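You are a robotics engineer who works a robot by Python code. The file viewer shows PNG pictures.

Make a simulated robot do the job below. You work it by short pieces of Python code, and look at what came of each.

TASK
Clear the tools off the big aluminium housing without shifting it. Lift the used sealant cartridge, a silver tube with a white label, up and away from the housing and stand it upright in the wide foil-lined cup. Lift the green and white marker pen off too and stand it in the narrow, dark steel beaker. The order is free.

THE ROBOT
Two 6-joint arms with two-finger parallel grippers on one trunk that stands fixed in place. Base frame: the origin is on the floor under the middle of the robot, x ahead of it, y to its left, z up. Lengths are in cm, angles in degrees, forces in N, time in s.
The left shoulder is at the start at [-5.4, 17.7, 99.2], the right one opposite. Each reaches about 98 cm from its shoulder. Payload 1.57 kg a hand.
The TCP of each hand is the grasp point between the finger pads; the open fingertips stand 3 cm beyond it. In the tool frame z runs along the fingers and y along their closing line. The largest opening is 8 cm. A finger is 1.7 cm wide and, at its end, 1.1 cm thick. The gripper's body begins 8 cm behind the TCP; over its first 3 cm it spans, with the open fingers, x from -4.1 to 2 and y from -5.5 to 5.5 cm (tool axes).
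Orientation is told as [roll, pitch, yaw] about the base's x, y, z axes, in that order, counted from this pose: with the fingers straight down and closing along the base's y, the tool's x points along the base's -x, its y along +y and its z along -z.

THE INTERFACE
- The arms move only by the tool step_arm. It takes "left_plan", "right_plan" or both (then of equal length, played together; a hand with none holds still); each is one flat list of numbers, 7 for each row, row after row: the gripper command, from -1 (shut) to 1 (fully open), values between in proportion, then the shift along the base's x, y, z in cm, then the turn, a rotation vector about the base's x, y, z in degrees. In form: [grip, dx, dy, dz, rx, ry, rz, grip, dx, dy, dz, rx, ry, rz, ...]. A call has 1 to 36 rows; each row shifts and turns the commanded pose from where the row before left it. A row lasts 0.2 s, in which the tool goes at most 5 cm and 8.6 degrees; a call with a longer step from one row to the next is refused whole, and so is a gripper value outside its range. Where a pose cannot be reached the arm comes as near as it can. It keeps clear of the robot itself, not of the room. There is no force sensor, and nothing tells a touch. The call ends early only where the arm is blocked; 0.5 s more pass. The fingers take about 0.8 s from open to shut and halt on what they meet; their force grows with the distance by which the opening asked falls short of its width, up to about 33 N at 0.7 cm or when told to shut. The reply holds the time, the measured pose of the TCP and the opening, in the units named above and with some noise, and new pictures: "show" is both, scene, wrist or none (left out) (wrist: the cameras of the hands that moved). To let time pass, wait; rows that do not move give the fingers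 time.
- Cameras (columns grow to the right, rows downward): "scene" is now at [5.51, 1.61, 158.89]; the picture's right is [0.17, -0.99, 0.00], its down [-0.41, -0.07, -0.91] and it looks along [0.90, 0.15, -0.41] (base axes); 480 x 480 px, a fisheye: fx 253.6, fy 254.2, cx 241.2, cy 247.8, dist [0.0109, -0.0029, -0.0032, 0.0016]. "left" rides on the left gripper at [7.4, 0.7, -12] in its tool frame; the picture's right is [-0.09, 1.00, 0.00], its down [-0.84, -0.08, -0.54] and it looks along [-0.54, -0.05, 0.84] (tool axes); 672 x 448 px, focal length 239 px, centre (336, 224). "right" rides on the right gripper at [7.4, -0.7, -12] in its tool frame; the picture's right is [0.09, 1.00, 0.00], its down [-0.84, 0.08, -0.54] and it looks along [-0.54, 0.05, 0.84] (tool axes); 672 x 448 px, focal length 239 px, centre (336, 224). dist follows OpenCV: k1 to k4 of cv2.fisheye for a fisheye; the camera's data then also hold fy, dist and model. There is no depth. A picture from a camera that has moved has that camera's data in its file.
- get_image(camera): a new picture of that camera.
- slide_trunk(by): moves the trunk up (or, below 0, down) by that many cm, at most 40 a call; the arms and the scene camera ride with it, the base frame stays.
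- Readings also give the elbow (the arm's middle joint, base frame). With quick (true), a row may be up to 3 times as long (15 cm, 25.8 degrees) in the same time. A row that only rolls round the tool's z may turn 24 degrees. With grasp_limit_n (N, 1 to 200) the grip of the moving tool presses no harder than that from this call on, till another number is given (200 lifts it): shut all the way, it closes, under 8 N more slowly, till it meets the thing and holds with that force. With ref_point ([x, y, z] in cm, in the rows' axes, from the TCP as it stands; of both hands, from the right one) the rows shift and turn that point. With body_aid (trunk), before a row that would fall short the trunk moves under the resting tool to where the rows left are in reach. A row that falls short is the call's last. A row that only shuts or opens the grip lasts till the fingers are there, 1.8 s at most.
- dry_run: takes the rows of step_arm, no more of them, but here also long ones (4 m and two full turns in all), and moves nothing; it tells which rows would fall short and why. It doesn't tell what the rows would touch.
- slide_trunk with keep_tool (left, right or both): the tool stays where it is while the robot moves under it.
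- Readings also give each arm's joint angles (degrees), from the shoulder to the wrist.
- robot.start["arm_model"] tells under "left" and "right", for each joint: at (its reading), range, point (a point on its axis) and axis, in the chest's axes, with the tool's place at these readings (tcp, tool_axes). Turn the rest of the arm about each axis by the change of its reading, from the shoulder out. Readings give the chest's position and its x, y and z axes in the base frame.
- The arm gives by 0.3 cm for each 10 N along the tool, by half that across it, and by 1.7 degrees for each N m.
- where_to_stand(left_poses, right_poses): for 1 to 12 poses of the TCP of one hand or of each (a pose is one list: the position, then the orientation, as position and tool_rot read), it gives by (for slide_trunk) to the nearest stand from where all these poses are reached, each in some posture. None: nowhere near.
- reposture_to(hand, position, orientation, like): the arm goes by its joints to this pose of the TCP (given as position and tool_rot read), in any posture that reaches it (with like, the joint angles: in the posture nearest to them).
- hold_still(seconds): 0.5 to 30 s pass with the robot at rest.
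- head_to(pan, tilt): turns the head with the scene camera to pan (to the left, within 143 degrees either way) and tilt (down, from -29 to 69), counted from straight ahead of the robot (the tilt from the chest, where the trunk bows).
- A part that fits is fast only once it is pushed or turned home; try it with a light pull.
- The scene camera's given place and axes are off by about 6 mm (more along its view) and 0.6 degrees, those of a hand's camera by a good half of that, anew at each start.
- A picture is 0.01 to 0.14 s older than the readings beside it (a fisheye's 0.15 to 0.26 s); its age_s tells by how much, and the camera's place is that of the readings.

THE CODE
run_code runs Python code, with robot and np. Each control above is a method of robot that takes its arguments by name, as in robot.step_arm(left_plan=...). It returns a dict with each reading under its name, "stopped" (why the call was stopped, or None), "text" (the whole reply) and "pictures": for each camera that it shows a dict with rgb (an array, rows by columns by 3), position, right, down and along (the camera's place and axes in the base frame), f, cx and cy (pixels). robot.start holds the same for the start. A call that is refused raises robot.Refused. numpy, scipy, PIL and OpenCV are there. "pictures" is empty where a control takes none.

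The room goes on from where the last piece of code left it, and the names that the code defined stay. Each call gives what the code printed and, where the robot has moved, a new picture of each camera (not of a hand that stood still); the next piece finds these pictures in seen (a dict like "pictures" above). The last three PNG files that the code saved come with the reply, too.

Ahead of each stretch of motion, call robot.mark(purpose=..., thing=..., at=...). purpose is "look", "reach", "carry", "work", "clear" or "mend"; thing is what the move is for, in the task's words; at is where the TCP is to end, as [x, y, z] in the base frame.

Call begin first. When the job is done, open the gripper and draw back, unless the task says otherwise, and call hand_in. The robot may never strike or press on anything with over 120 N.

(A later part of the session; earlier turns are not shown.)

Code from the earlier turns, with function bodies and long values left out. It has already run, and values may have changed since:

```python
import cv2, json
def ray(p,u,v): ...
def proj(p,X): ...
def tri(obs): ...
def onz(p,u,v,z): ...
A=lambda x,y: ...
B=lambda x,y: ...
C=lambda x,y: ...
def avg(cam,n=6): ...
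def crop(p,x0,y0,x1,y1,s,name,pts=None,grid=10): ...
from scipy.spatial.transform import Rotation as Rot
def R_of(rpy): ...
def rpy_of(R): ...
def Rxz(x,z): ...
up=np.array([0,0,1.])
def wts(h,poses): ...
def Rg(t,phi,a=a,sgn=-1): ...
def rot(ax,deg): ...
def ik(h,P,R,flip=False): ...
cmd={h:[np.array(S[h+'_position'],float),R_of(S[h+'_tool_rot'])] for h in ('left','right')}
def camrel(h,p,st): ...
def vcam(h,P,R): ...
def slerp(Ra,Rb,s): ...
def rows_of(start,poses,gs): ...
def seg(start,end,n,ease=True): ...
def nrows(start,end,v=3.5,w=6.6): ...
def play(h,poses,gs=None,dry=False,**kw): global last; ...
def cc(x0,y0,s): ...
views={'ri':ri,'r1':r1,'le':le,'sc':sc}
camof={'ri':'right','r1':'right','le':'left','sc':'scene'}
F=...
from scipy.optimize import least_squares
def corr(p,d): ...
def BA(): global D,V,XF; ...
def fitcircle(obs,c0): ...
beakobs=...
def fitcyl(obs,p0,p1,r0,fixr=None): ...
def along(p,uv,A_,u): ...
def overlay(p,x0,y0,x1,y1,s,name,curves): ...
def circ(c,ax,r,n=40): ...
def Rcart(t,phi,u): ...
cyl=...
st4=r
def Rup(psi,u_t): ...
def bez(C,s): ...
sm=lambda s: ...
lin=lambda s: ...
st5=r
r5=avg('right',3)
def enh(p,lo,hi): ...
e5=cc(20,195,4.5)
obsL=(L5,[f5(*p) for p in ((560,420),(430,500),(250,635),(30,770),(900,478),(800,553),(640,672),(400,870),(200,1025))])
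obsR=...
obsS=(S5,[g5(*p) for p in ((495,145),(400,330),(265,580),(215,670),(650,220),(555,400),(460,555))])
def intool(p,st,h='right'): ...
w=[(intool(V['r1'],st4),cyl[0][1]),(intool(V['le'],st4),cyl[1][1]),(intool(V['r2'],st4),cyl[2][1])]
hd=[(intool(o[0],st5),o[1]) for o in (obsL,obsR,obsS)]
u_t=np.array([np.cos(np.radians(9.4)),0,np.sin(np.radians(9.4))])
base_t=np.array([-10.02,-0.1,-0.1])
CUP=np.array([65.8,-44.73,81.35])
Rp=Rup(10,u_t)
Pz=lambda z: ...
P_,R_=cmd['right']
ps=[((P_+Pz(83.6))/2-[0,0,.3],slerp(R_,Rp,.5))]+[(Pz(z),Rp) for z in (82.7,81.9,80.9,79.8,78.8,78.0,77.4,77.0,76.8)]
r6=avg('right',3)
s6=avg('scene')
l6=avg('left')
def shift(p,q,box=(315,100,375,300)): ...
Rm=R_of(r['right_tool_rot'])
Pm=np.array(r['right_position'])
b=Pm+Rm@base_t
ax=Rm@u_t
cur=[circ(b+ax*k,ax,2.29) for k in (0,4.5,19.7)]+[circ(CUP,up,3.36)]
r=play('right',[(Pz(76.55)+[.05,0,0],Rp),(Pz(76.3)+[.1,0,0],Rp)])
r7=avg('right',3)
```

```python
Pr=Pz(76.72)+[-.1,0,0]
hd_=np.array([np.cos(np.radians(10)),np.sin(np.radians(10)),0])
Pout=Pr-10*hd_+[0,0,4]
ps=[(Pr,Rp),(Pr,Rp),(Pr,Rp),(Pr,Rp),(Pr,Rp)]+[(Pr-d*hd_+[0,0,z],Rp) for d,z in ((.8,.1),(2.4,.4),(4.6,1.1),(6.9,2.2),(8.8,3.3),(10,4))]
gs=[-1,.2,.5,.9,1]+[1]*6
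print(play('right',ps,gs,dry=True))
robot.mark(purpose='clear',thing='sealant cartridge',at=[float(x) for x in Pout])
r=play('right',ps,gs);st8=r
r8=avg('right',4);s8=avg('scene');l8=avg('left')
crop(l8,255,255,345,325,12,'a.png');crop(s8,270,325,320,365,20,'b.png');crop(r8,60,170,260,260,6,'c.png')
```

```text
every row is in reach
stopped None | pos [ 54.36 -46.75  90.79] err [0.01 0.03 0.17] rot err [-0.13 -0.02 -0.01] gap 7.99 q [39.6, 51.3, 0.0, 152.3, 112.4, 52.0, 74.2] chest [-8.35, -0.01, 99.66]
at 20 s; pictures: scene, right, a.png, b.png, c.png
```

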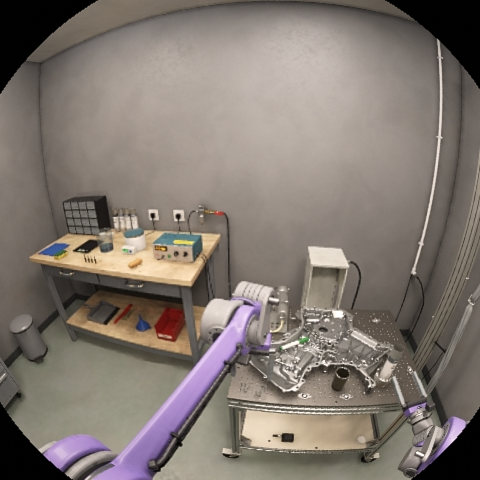

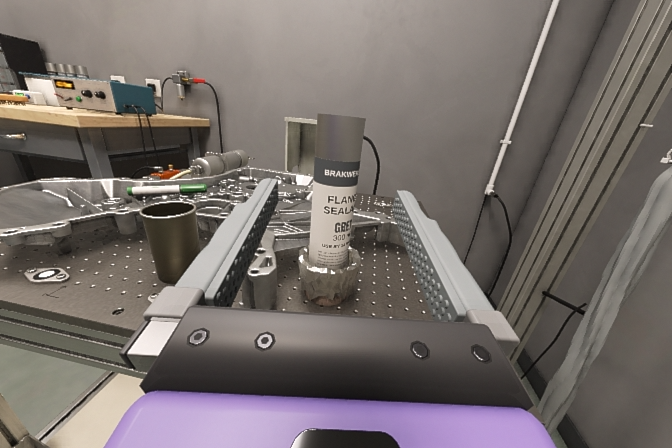

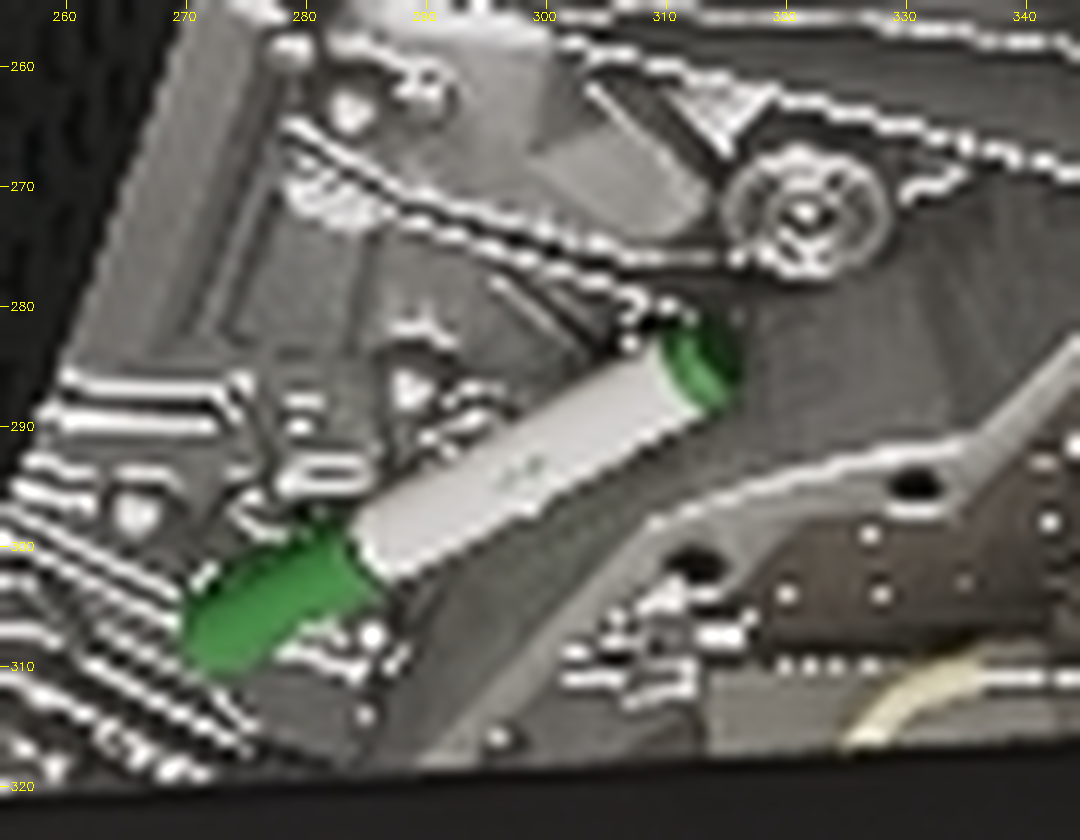

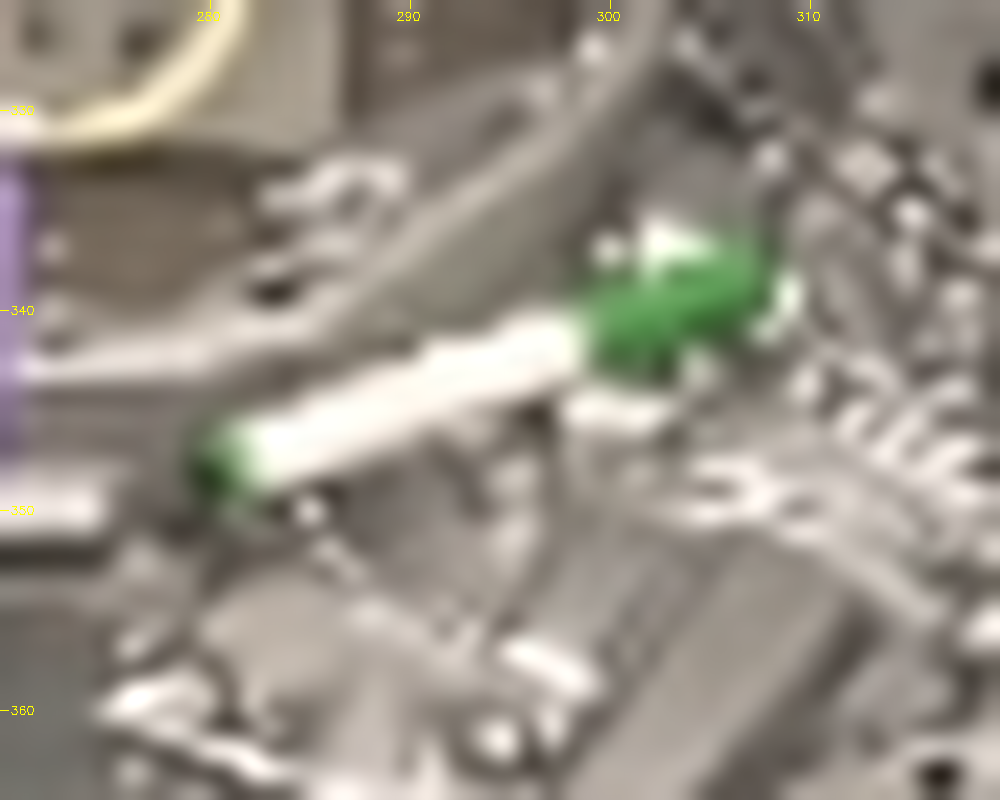

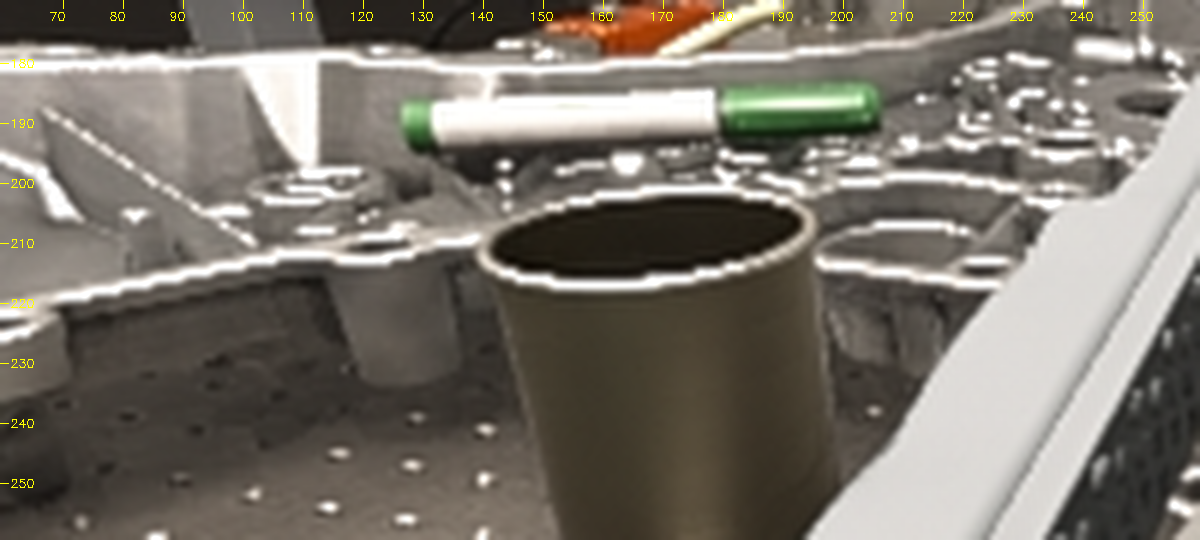

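```python
L8=corr(l8,D['left']);S8=corr(s8,D['scene']);R8=corr(r8,D['right'])
la=cc(255,255,12);sa=cc(270,325,20);ra=cc(60,170,6)
print('rear',tri([(L8,*la(712,358)),(S8,*sa(212,470)),(R8,*ra(404,128)),(V['r5'],*e5(259,167))]))
print('rear ring',tri([(L8,*la(680,378)),(S8,*sa(245,462)),(R8,*ra(432,126)),(V['r5'],*e5(287,164))]))
print('cap edge',tri([(L8,*la(360,555)),(S8,*sa(585,340)),(R8,*ra(718,112)),(V['r5'],*e5(563,143))]))
print('cap tip',tri([(L8,*la(200,645)),(S8,*sa(765,278)),(R8,*ra(878,106)),(V['r5'],*e5(716,133))]))
print('wall holes',tri([(L8,*la(695,564)),(S8,*sa(272,292)),(R8,*ra(500,47))]),onz(L8,*la(695,564),81.2),onz(L8,*la(915,485),81.2))
for z in (81.2,80.7):
    print(z,'wall inner edge',[onz(L8,*la(*p),z)[:2] for p in ((420,760),(540,640),(655,515),(800,468),(970,435))])
    print(z,'from scene',[onz(S8,*sa(*p),z)[:2] for p in ((570,135),(440,230),(310,345),(180,368),(30,378))])
print('pen width',np.linalg.norm(onz(L8,*la(540,410),80.5)-onz(L8,*la(578,485),80.5)))
print('boss',XF['boss'])
```

```text
rear (array([79.16, -2.72, 79.95]), [0.2, 0.25, 0.28, 0.11])
rear ring (array([79.5 , -3.39, 80.01]), [0.23, 0.18, 0.28, 0.09])
cap edge (array([ 83.39, -10.41,  80.46]), [0.24, 0.17, 0.3, 0.11])
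cap tip (array([ 85.98, -14.41,  80.41]), [0.15, 0.06, 0.16, 0.08])
wall holes (array([82.46, -3.47, 82.07]), [0.12, 0.26, 0.38]) [83.7  -3.75 81.2 ] [81.81  0.79 81.2 ]
81.2 wall inner edge [array([ 89.27, -10.36]), array([85.7, -7.2]), array([82.21, -4.32]), array([81.14, -1.35]), array([80.52,  1.98])]
81.2 from scene [array([ 89.28, -10.09]), array([85.96, -7.22]), array([82.16, -4.5 ]), array([81.18, -1.81]), array([80.51,  1.28])]
80.7 wall inner edge [array([ 89.95, -10.58]), array([86.33, -7.37]), array([82.79, -4.46]), array([81.71, -1.45]), array([81.08,  1.92])]
80.7 from scene [array([ 89.83, -10.17]), array([86.48, -7.27]), array([82.66, -4.54]), array([81.67, -1.83]), array([81.  ,  1.28])]
pen width 2.1914607000811093
boss [77.56 -0.87 78.09]
at 20 s; pictures: none, as the robot has not moved
```

```python
PR=np.array([79.16,-2.72,79.95]);PT=np.array([86.0,-14.42,80.45]);p=(PT-PR)/np.linalg.norm(PT-PR)
def Rpen(t,phi,p):
    m=np.cross(up,p);m/=np.linalg.norm(m);w=np.cross(p,m);tt,pp=np.radians([t,phi])
    return Rxz(p,np.sin(tt)*p+np.cos(tt)*(np.sin(pp)*m-np.cos(pp)*w))
Gp=PR+5.7*p
for t in (25,30,35,40,45,50):
    print(t,[(phi,float(ik('left',Gp-2.3*Rpen(t,phi,p)[:,2],Rpen(t,phi,p))[1])) for phi in (10,15,20,25,30,35)])
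Rq=Rpen(40,25,p);Pq=Gp-2.3*Rq[:,2];print(Pq,rpy_of(Rq),ik('left',Pq,Rq),np.degrees(Rot.from_matrix(Rq@cmd['left'][1].T).magnitude()))
Pqq=Pq-7*Rq[:,2]
for s in np.linspace(0,1,6):
    P=cmd['left'][0]+(Pqq-cmd['left'][0])*s;R=slerp(cmd['left'][1],Rq,s);c=vcam('left',P,R)
    print(round(s,1),P,ik('left',P,R)[0],c['position'],'pen',proj(c,PR).round(),proj(c,PT).round(),'wall',proj(c,[82.2,-4.4,81.2]).round())
```

```text
25 [(10, 70.69129679496338), (15, 69.31899323638555), (20, 67.99883106453886), (25, 66.74436603972387), (30, 65.6), (35, 64.5)]
30 [(10, 69.53136664223153), (15, 68.20182385877013), (20, 66.92350403705288), (25, 65.7), (30, 64.6), (35, 63.5)]
35 [(10, 68.49513298680911), (15, 67.2220910389936), (20, 66.0), (25, 64.8), (30, 63.8), (35, 62.8)]
40 [(10, 67.59668026371081), (15, 66.39375827776594), (20, 65.2), (25, 64.1), (30, 63.1), (35, 62.2)]
45 [(10, 66.84899561922164), (15, 65.7), (20, 64.7), (25, 63.6), (30, 62.7), (35, 61.8)]
50 [(10, 66.26353805792793), (15, 65.2), (20, 64.3), (25, 63.3), (30, 62.5), (35, 61.7)]
[80.62 -6.69 81.7 ] [-32.22  37.62 100.25] (array([-11.8,  70.2,  97.5,  24.3,  39.2, 109.6]), np.float64(64.1)) 118.13188641990111
0.0 [ 46.07   5.67 106.5 ] [-14.2  11.2  85.4  -1.9  82.   14.2] [ 38.65   6.42 118.29] pen [312. 284.] [269. 309.] wall [307. 298.]
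0.2 [ 52.12   3.78 102.48] [-10.3  20.1  89.4   9.2  78.   29.3] [ 44.49   4.08 114.16] pen [291. 261.] [233. 267.] wall [278. 273.]
0.4 [58.16  1.88 98.46] [-8.  28.  94.2 18.9 71.7 45.5] [ 50.51   1.69 110.12] pen [284. 234.] [219. 214.] wall [265. 241.]
0.6 [64.21 -0.01 94.44] [-7.3 35.6 99.5 26.1 62.9 63. ] [ 56.71  -0.68 106.18] pen [294. 212.] [229. 158.] wall [269. 210.]
0.8 [70.25 -1.9  90.41] [ -8.1  44.  104.   29.3  51.9  82.8] [ 63.06  -2.93 102.32] pen [316. 206.] [267. 111.] wall [288. 191.]
1.0 [76.3  -3.79 86.39] [-10.3  54.1 105.8  25.9  39.8 107.4] [69.51 -5.02 98.52] pen [340. 229.] [329.  88.] wall [314. 197.]
at 20 s; pictures: none, as the robot has not moved
```

```python
Rq=Rpen(40,27,p);Pq=Gp-2.3*Rq[:,2];Pqq=Pq-7.5*Rq[:,2]
P_,R_=cmd['left'];N=19;ps=[];gs=[]
for i in range(1,N+1):
    s=i/N;e=.5*s+.5*sm(s)
    ps.append((bez([P_,Pqq-11*Rq[:,2],Pqq],e),slerp(R_,Rq,.6*s+.4*sm(s))));gs.append(1-.5*sm((s-.4)/.5))
rows=np.array(rows_of(cmd['left'],ps,gs)).reshape(-1,7);print(np.linalg.norm(rows[:,1:4],axis=1).max(),np.linalg.norm(rows[:,4:],axis=1).max())
print(play('left',ps+seg(ps[-1],(Pq,Rq),4),gs+[gs[-1]]*4,dry=True))
robot.mark(purpose='reach',thing='marker pen',at=[float(x) for x in Pq])
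r=play('left',ps,gs);st9=r
l9=avg('left',4);r9=avg('right',4)
L9=corr(l9,D['left'])
crop(l9,230,60,430,300,5,'a.png',pts=None)
for k in ('boss','big','dome','g2','g3','g1','h8'): print(k,proj(L9,XF[k]))
print(proj(L9,PR),proj(L9,PT))
```

```text
2.662877958137995 7.432281557478697
every row is in reach
stopped None | pos [75.77 -3.7  86.43] err [-0.02  0.01 -0.18] rot err [-0.1   0.04 -0.25] gap 6.02 q [-10.6, 52.6, 0.0, 107.6, 25.2, 38.4, 106.8] chest [-8.35, -0.01, 99.67]
boss [358.37 247.81]
big [314.95  16.54]
dome [437.02 183.51]
g2 [436.86  19.79]
g3 [397.52 -20.83]
g1 [465.92 -61.55]
h8 [525.76  52.08]
[343.34 221.09] [332.91  84.47]
at 24 s; pictures: scene, left, a.png
```

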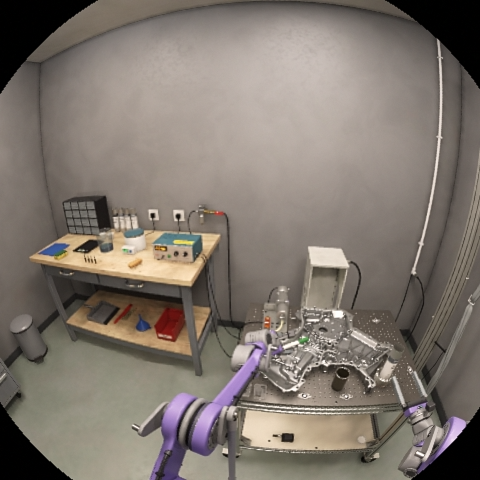

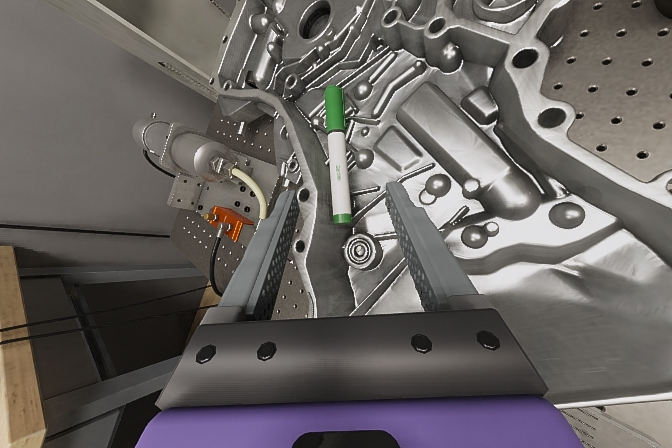

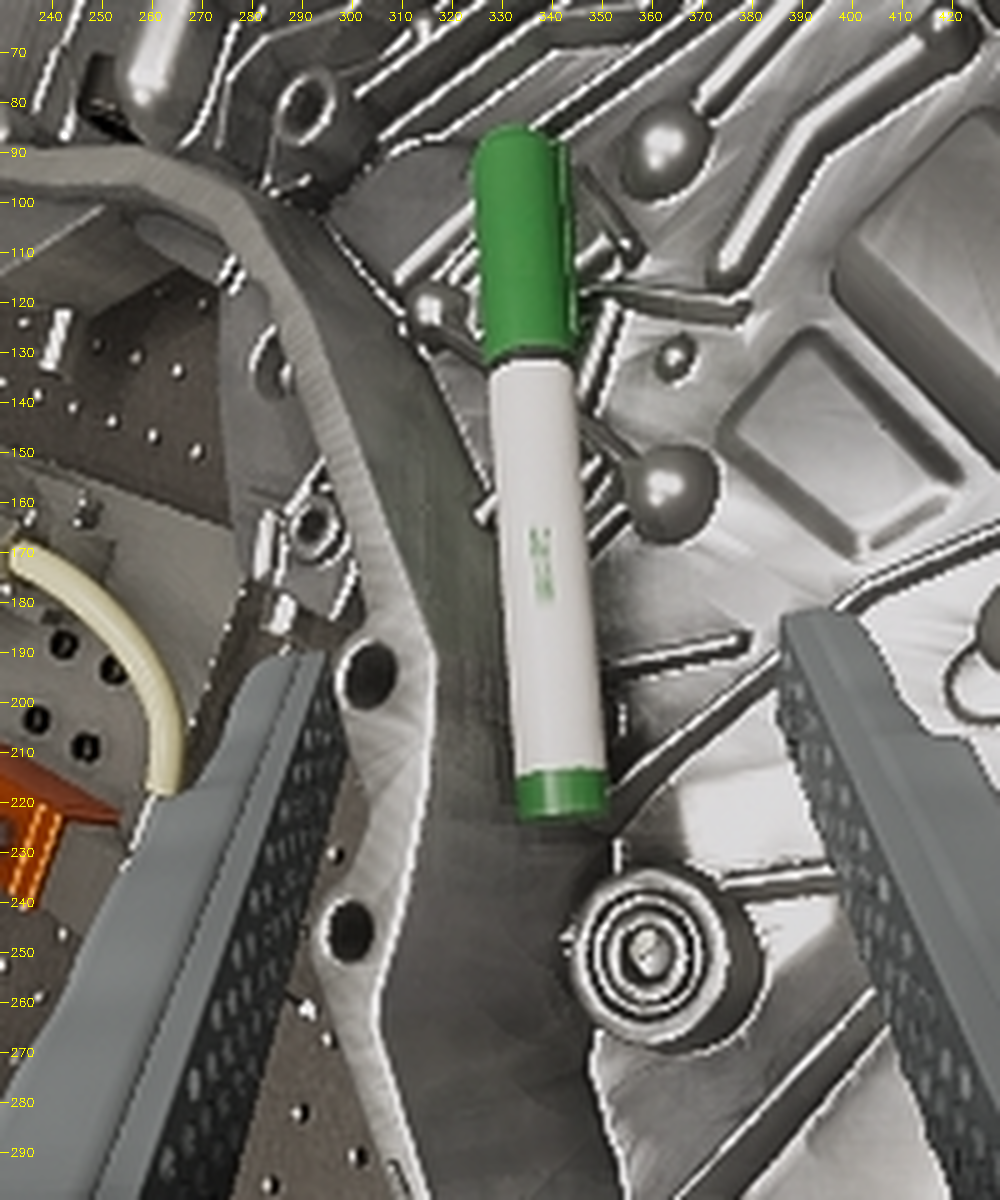

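```python
crop(l9,290,0,600,260,4,'a.png')
crop(r5,60,200,230,270,7,'b.png')
```

```text
at 24 s; pictures: a.png, b.png
```

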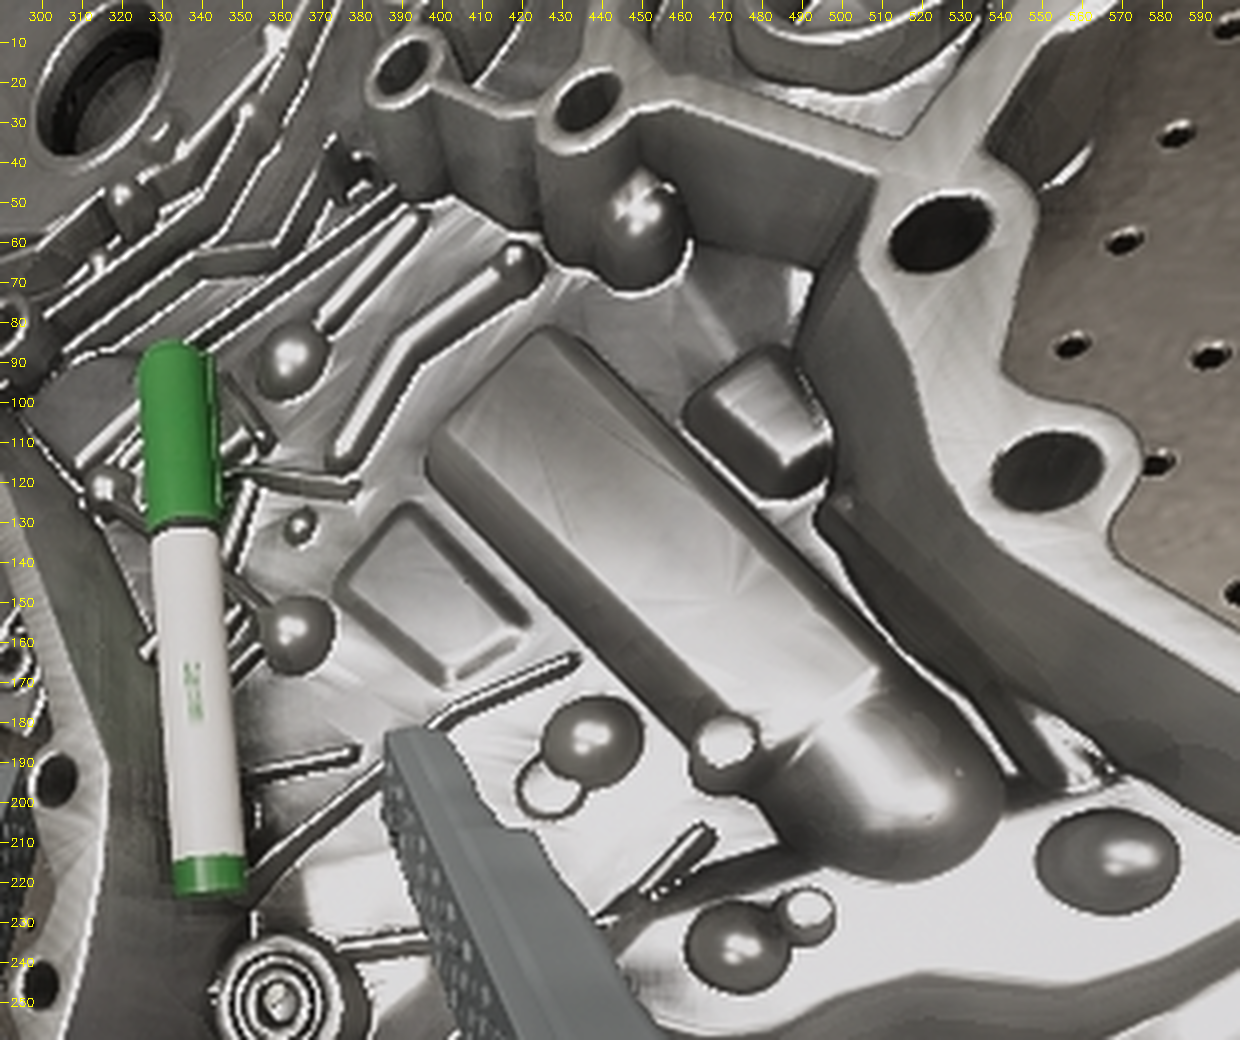

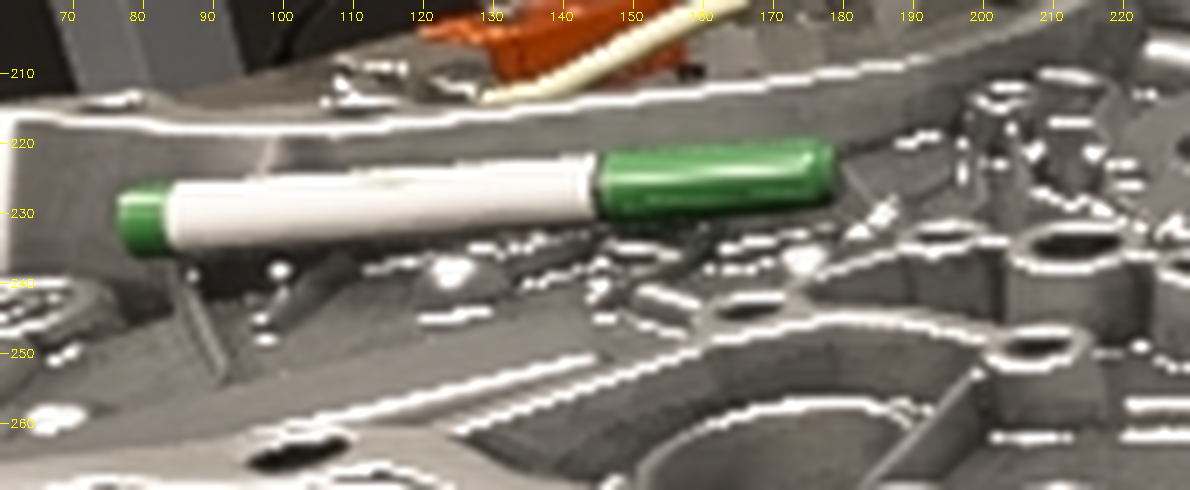

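```python
m9=cc(290,0,4);n9=cc(230,60,5);k5=cc(60,200,7)
views['l9']=l9;camof['l9']='left'
for k,q in {'h8':(940,233),'h9':(1047,470),'g2':(587,102),'g4':(403,67),'big':(101,80),'dome':(592,742)}.items(): F[k]['l9']=m9(*q)
F['boss']['l9']=n9(647,950);F['g4']['r5']=k5(945,235)
F['w1']={'l9':n9(369,675),'le':la(695,564),'sc':sa(272,292),'r5':k5(355,104)}
F['w2']={'l9':n9(351,931),'le':la(915,485),'r5':k5(110,102)}
F['d2']={'l9':n9(665,492),'le':la(415,385),'r5':k5(452,277)}
F.pop('pen_tip',None);F.pop('pen_mid',None)
BA()
penobs=[(V['l9'],[n9(*q) for q in ((490,380),(498,520),(506,650),(515,765),(572,380),(585,520),(596,650),(605,765))]),
(V['r5'],[k5(*q) for q in ((180,184),(380,170),(580,156),(180,248),(380,233),(580,217))]),
(V['le'],[la(*q) for q in ((365,515),(500,435),(650,350),(400,577),(550,497),(695,417))])]
A_,B_,rr=fitcyl(penobs,PR,PT,.85);p=(B_-A_)/np.linalg.norm(B_-A_)
sR=[along(V['l9'],n9(562,803),A_,p),along(V['r5'],k5(125,222),A_,p)];sT=[along(V['l9'],n9(520,140),A_,p),along(V['r5'],k5(832,172),A_,p)]
print(A_,B_,rr,p,sR,sT)
PR=A_+np.mean(sR)*p;PT=A_+np.mean(sT)*p
m=np.cross(up,p);m/=np.linalg.norm(m);w=np.cross(p,m);PF=np.c_[p,m,w]
zw=XF['w1'][2]
wall=np.array([onz(V['l9'],*n9(*q),zw) for q in ((255,200),(318,330),(372,470),(410,580),(437,655),(430,760),(412,860),(385,1010))])
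print('wall in pen frame',(wall-PR)@PF);print('dome',(XF['d2']-PR)@PF,'boss',(XF['boss']-PR)@PF)
print('beaker',fitcircle(beakobs,[64,-26,85,2.4]))
```

```text
cost 24.24591513896211 264
{'right': array([ 0.03,  0.07, -0.22, -0.15, -0.19, -0.23]), 'left': array([-0.31, -0.03, -0.44, -0.04, -0.02, -0.13]), 'scene': array([ 0.14,  0.22, -0.03, -0.26,  0.11,  0.02])}
{'ri': array([ 0.02,  0.  , -0.01, -0.  ,  0.02, -0.01]), 'r1': array([ 0.  ,  0.01,  0.01, -0.02, -0.01,  0.01]), 'le': array([-0.  ,  0.01, -0.01, -0.01, -0.01, -0.02]), 'sc': array([ 0.,  0., -0., -0.,  0.,  0.]), 'r2': array([ 0.  , -0.02,  0.02,  0.02,  0.  , -0.01]), 'r5': array([-0.02,  0.01, -0.03, -0.  , -0.02, -0.01]), 'l9': array([-0.01, -0.02, -0.  ,  0.01,  0.01,  0.01])}
flm [ 58.9  -28.93  76.52] {'ri': [0.2, -0.1], 'r1': [0.2, -0.2], 'le': [-0.3, 0.0], 'sc': [-0.1, -0.0], 'r5': [0.1, 0.1]}
fll [ 58.92 -12.93  76.51] {'ri': [0.1, -0.1], 'r1': [-0.0, 0.0], 'le': [-0.0, 0.1], 'sc': [-0.0, -0.2]}
flr [ 70.88 -60.97  76.52] {'ri': [0.1, 0.1], 'r1': [-0.5, 0.4], 'le': [0.2, -0.1], 'sc': [-0.1, -0.4]}
h1 [ 64.09 -36.89  81.16] {'ri': [-0.1, 0.1], 'r1': [-0.0, -0.3], 'le': [-0.2, 0.3], 'sc': [-0.1, 0.2]}
h2 [ 69.71 -34.17  81.23] {'ri': [-0.2, 0.0], 'r1': [0.0, -0.1], 'le': [0.1, 0.0], 'sc': [-0.1, 0.3]}
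h3 [ 72.06 -31.56  81.17] {'ri': [-0.1, 0.3], 'r1': [-0.0, 0.1], 'le': [0.1, 0.1], 'sc': [0.3, 0.0], 'r5': [-0.1, 0.1]}
h4 [ 72.44 -27.06  81.2 ] {'ri': [0.3, 0.1], 'r1': [-0.3, 0.4], 'le': [0.2, 0.1], 'sc': [-0.2, 0.0], 'r5': [-0.0, 0.1]}
h5 [ 73.6  -43.14  81.16] {'ri': [0.0, -0.0], 'r1': [0.1, -0.0], 'le': [-0.1, -0.0], 'sc': [-0.1, -0.0]}
h6 [ 82.58 -46.37  80.89] {'ri': [-0.1, -0.2], 'r1': [0.4, -0.2], 'le': [-0.2, -0.0]}
h7 [ 60.14 -38.14  81.17] {'ri': [-0.0, 0.0], 'r1': [0.1, -0.1], 'le': [-0.1, -0.0]}
h8 [ 71.16 -17.31  81.19] {'ri': [0.4, -0.1], 'r1': [-0.0, -0.1], 'sc': [0.1, 0.0], 'r2': [0.1, -0.3], 'r5': [0.1, 0.0], 'l9': [0.1, -0.1]}
h9 [ 68.43 -13.89  81.19] {'r1': [-0.2, -0.1], 'sc': [0.0, 0.0], 'r2': [-0.1, 0.1], 'r5': [-0.1, 0.0], 'l9': [-0.2, -0.1]}
big [ 92.98 -21.91  79.73] {'ri': [0.1, 0.5], 'r1': [0.0, -0.5], 'sc': [0.0, 0.1], 'r2': [0.1, -0.1], 'r5': [0.3, -0.2], 'l9': [0.3, -0.0]}
g1 [ 78.28 -25.58  81.21] {'ri': [-0.1, -0.0], 'r1': [-0.1, 0.1], 'r2': [-0.2, -0.1], 'r5': [0.0, -0.2]}
g2 [ 77.84 -19.59  81.2 ] {'ri': [0.0, 0.1], 'r1': [-0.2, -0.3], 'r2': [0.1, -0.4], 'r5': [0.0, -0.1], 'l9': [0.1, -0.1]}
g3 [ 82.85 -23.34  81.12] {'ri': [-0.1, -0.2], 'r1': [0.6, 0.2], 'r5': [-0.1, 0.2]}
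g4 [ 82.25 -20.5   81.16] {'ri': [0.2, -0.3], 'r1': [-0.0, 0.5], 'l9': [-0.0, 0.0], 'r5': [-0.1, -0.0]}
g5 [ 83.11 -26.44  80.97] {'ri': [-0.0, -0.0], 'r1': [0.0, 0.0]}
boss [77.55 -0.83 77.99] {'r1': [0.0, 0.0], 'le': [0.1, -0.2], 'r2': [0.1, 0.1], 'l9': [0.0, 0.1]}
h10 [ 62.46 -11.5   81.2 ] {'r1': [0.2, -0.1], 'ri': [-0.3, -0.1], 'sc': [0.2, 0.2]}
dome [73.28 -8.64 78.69] {'r2': [-0.1, 0.4], 'r1': [0.1, 1.2], 'l9': [-0.2, 0.3]}
w1 [83.66 -3.59 81.32] {'l9': [0.1, 0.0], 'le': [0.1, 0.1], 'sc': [-0.1, -0.3], 'r5': [0.0, -0.0]}
w2 [81.79  0.92 81.27] {'l9': [-0.1, -0.0], 'le': [-0.1, 0.0], 'r5': [-0.1, 0.1]}
d2 [80.68 -8.99 78.86] {'l9': [-0.1, -0.1], 'le': [0.1, -0.3], 'r5': [-0.0, -0.0]}
res px [-0.3  0.1  0.3  0.2 -0.1  0.3  0.4  0.3 -0.5 -0.5 -0.4 -0.2 -0.2 -0.2 -0.9 -0.6 -0.5  0.1  0.2  0.2]
[79.35 -2.62 79.84] [ 86.17 -14.33  80.4 ] 0.806474121399955 [ 0.5  -0.86  0.04] [np.float64(0.27), np.float64(-0.19)] [np.float64(13.58), np.float64(13.48)]
wall in pen frame [[14.23  5.97  0.9 ]
 [10.56  4.3   1.05]
 [ 7.14  3.02  1.19]
 [ 4.69  2.21  1.29]
 [ 3.11  1.66  1.35]
 [ 1.16  1.91  1.43]
 [-0.63  2.4   1.5 ]
 [-3.31  3.11  1.61]]
dome [ 6.09 -2.06 -1.24] boss [-2.56 -0.65 -1.75]
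beaker (array([ 63.94, -25.93,  84.89,   2.59]), np.float64(0.05473978146624695))
at 24 s; pictures: none, as the robot has not moved
```

```python
R6=corr(r6,D['right']);R8=corr(r8,D['right']);R9=corr(r9,D['right'])
crop(enh(r5,40,220),80,215,160,260,15,'a.png')
crop(enh(l9,40,255),310,115,400,225,10,'b.png')
crop(enh(r8,40,220),125,178,195,210,16,'c.png')
print('rib end',tri([(V['l9'],*n9(745,638)),(V['r5'],*k5(262,330))]),tri([(V['l9'],*n9(745,638)),(V['le'],*la(493,280))]))
```

```text
rib end (array([78.14, -6.96, 78.35]), [0.0, 0.0]) (array([77.8 , -6.88, 79.09]), [0.01, 0.01])
at 24 s; pictures: a.png, b.png, c.png
```

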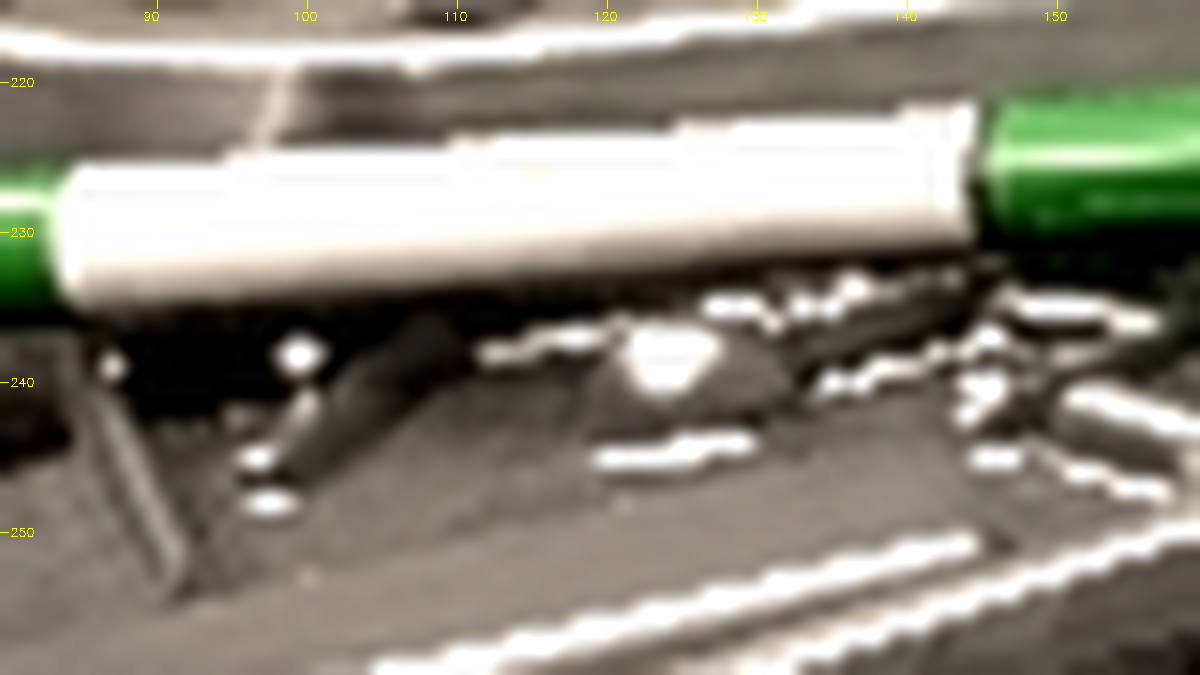

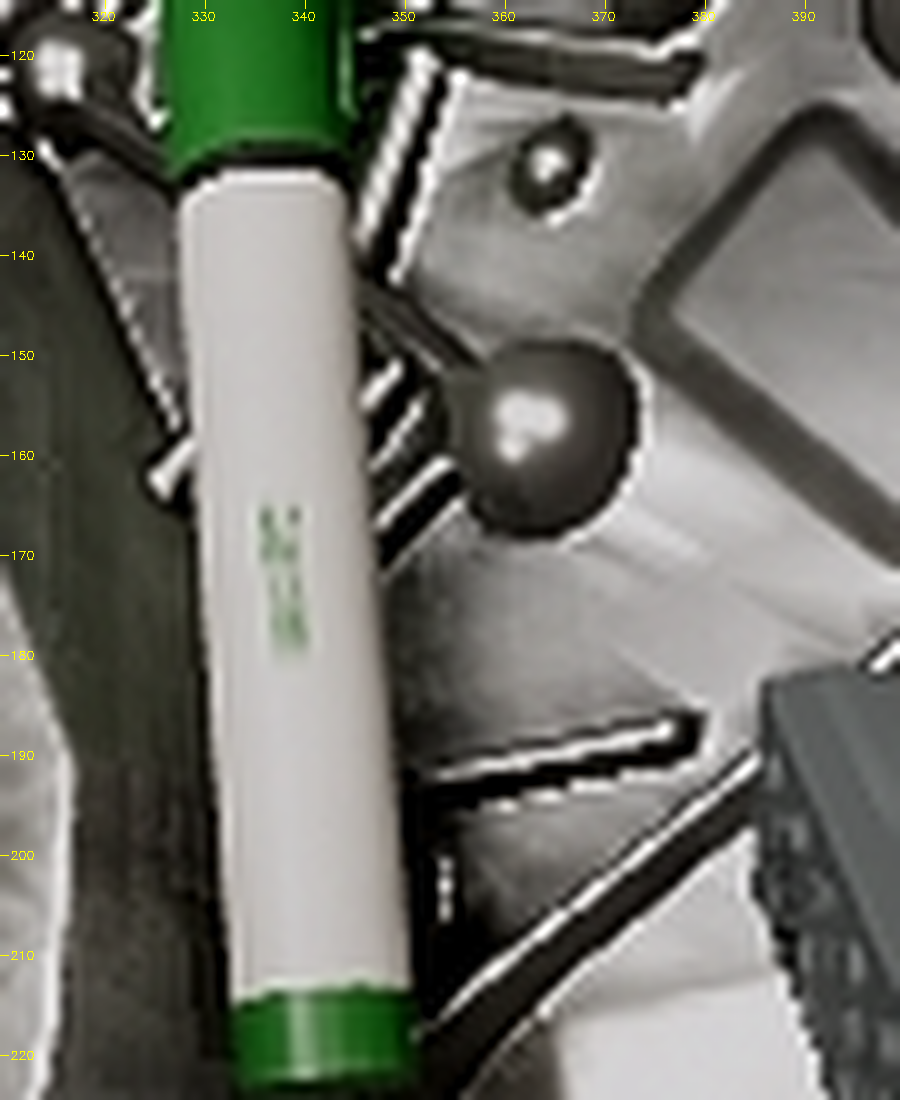

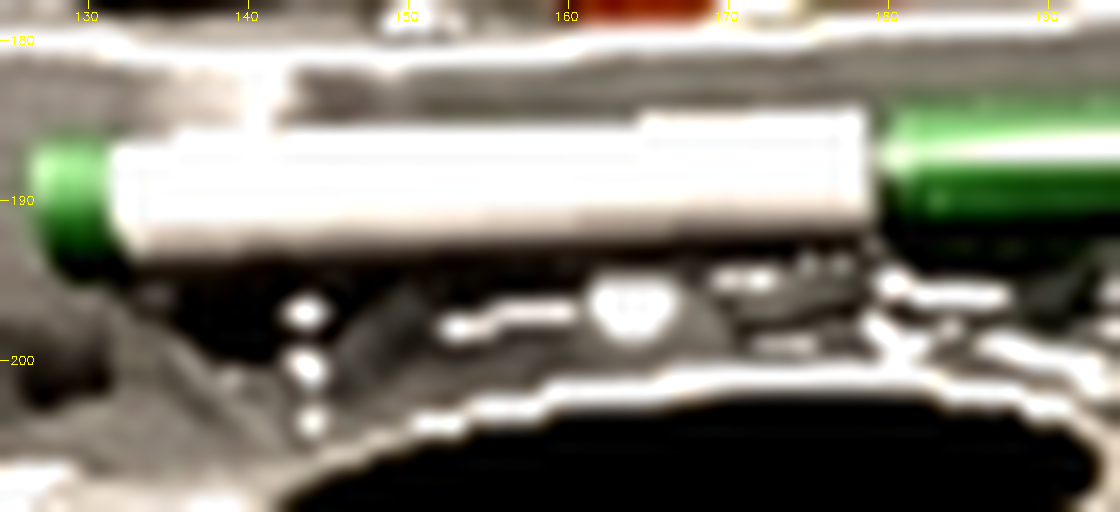

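```python
sp=[(V['r5'],[(118.5,242.5),(120.5,238),(125,235.7),(130,238),(132.5,241)]),(V['l9'],[(354.5,157),(364,148.5),(373.3,156),(363,168),(370,150.5),(356.5,164)])]
def rs(x):
    return [np.linalg.norm(np.cross(x[:3]-ray(c,*uv)[0],ray(c,*uv)[1]))-x[3] for c,pts in sp for uv in pts]
o=least_squares(rs,list(XF['d2'])+[.9]);print((o.x[:3]-PR)@PF,o.x[3],o.fun);DOME=(o.x[:3]-PR)@PF;DR=o.x[3]
print('rib end',(np.array([78.14,-6.96,78.35])-PR)@PF,'rib top near pen',(tri([(V['l9'],352,192),(V['r5'],107,236)])[0]-PR)@PF)
print('floor by dome',(tri([(V['l9'],373,162),(V['r5'],124,244.5)])[0]-PR)@PF)
crop(enh(l9,0,200),370,170,470,290,9,'a.png');crop(enh(l9,0,200),215,175,315,295,9,'b.png');crop(enh(l8,0,200),390,170,490,290,9,'c.png')
```

```text
[ 6.18 -2.04 -1.68] 0.8871820666673195 [-0.03 -0.04  0.05 -0.12 -0.03  0.06  0.04  0.01  0.02  0.02  0.01]
rib end [ 3.04 -3.23 -1.62] rib top near pen [ 3.18 -0.51 -1.22]
floor by dome [ 5.93 -2.63 -2.07]
at 24 s; pictures: a.png, b.png, c.png
```

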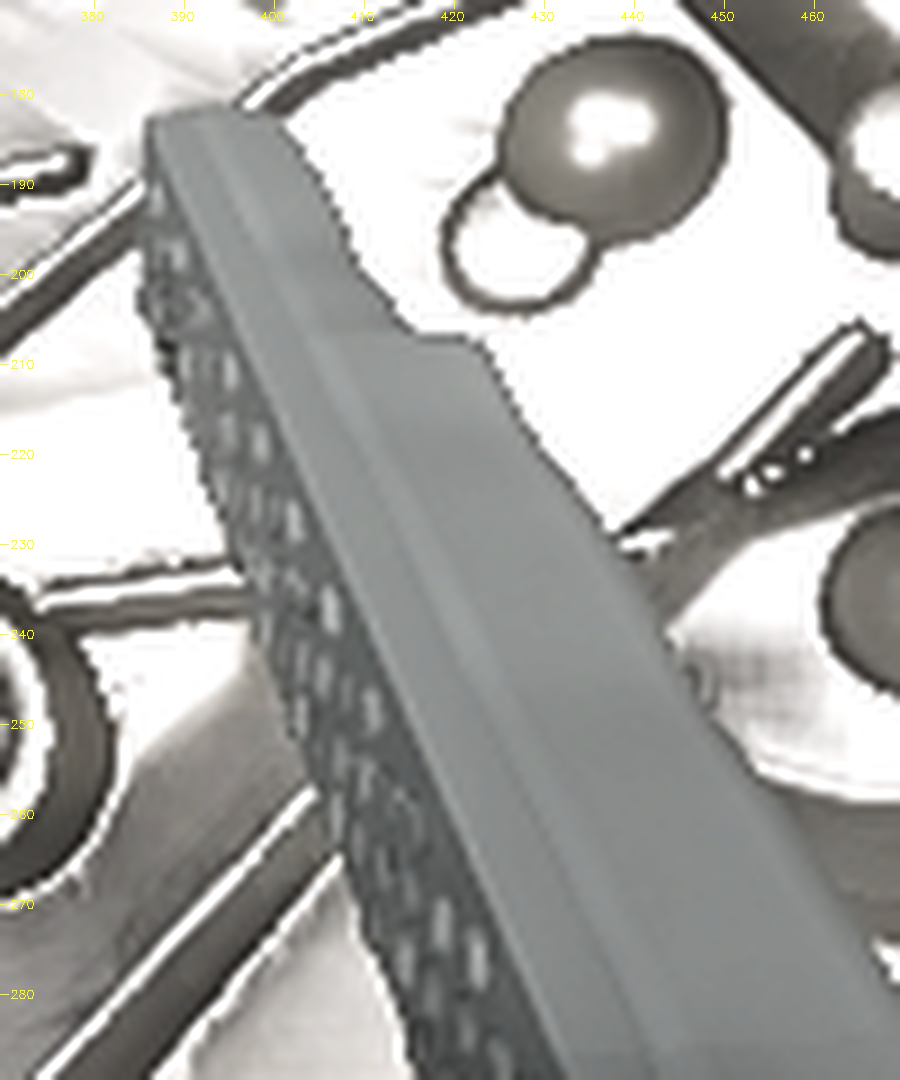

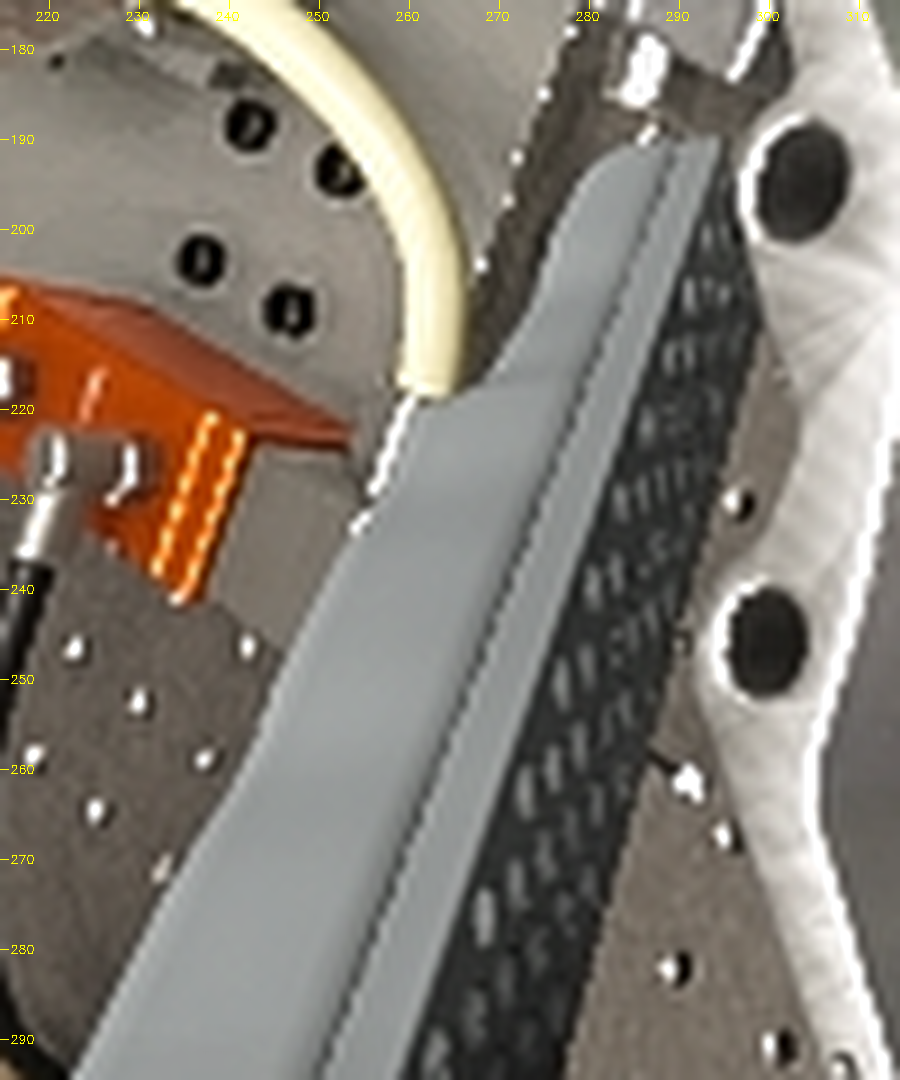

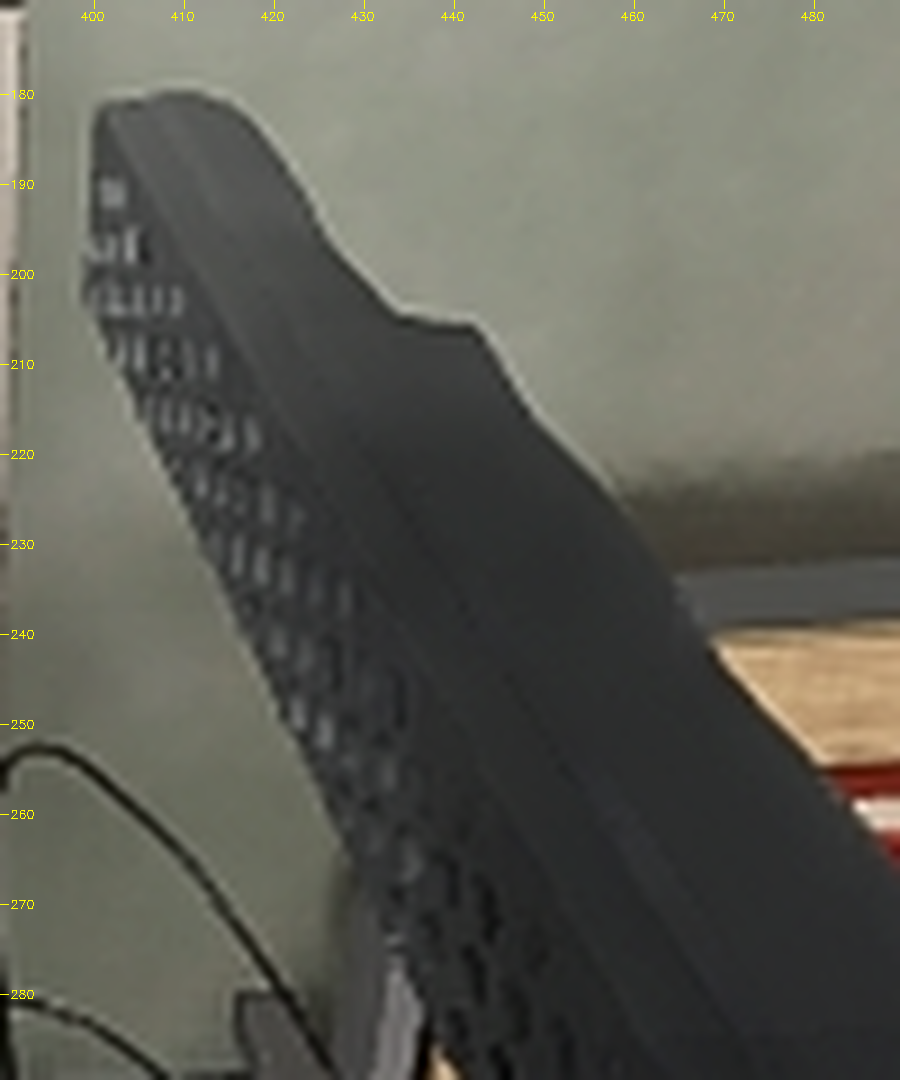

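```python
T9=intool(V['l9'],st9,'left')
fa=cc(370,170,9);fb=cc(215,175,9)
def onplane(c,uv,axis,val):
    o,d=ray(c,*uv);return (o+d*(val-o[axis])/d[axis]).round(2)
print('corners',onplane(T9,fa(150,118),2,3),onplane(T9,fa(138,295),2,3),onplane(T9,fb(720,142),2,3),onplane(T9,fb(762,320),2,3))
print('pad inner edge',[onplane(T9,fa(*q),1,3.01) for q in ((150,118),(350,590),(570,1075),(138,295),(415,1075))])
print('pad inner edge',[onplane(T9,fb(*q),1,-3.01) for q in ((720,142),(560,620),(395,1075),(762,320),(560,1075))])
print('outline',[onplane(T9,fa(*q),0,.85) for q in ((150,118),(225,105),(280,125),(330,200),(360,270),(415,335),(480,340),(610,540),(760,770))])
print('outline',[onplane(T9,fb(*q),0,.85) for q in ((720,142),(640,145),(590,180),(545,260),(520,330),(480,385),(415,400),(350,545),(230,790))])
```

```text
corners [0.67 3.11 3.  ] [-0.85  3.05  3.  ] [ 0.67 -3.28  3.  ] [-0.94 -3.24  3.  ]
pad inner edge [array([0.91, 3.01, 2.47]), array([ 0.83,  3.01, -3.41]), array([ 0.92,  3.01, -6.7 ]), array([-0.74,  3.01,  2.79]), array([-0.83,  3.01, -5.14])]
pad inner edge [array([ 1.19, -3.01,  1.82]), array([ 1.12, -3.01, -3.72]), array([ 1.18, -3.01, -6.69]), array([-0.4 , -3.01,  2.02]), array([-0.4 , -3.01, -5.33])]
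outline [array([0.85, 3.03, 2.59]), array([0.85, 3.61, 2.72]), array([0.85, 3.92, 2.28]), array([0.85, 3.97, 0.99]), array([ 0.85,  3.91, -0.04]), array([ 0.85,  4.02, -0.92]), array([ 0.85,  4.37, -1.04]), array([ 0.85,  4.39, -3.17]), array([ 0.85,  4.42, -5.  ])]
outline [array([ 0.85, -3.19,  2.59]), array([ 0.85, -3.82,  2.65]), array([ 0.85, -4.09,  2.1 ]), array([ 0.85, -4.16,  0.84]), array([ 0.85, -4.11, -0.14]), array([ 0.85, -4.21, -0.82]), array([ 0.85, -4.59, -0.94]), array([ 0.85, -4.54, -2.51]), array([ 0.85, -4.52, -4.54])]
at 24 s; pictures: none, as the robot has not moved
```

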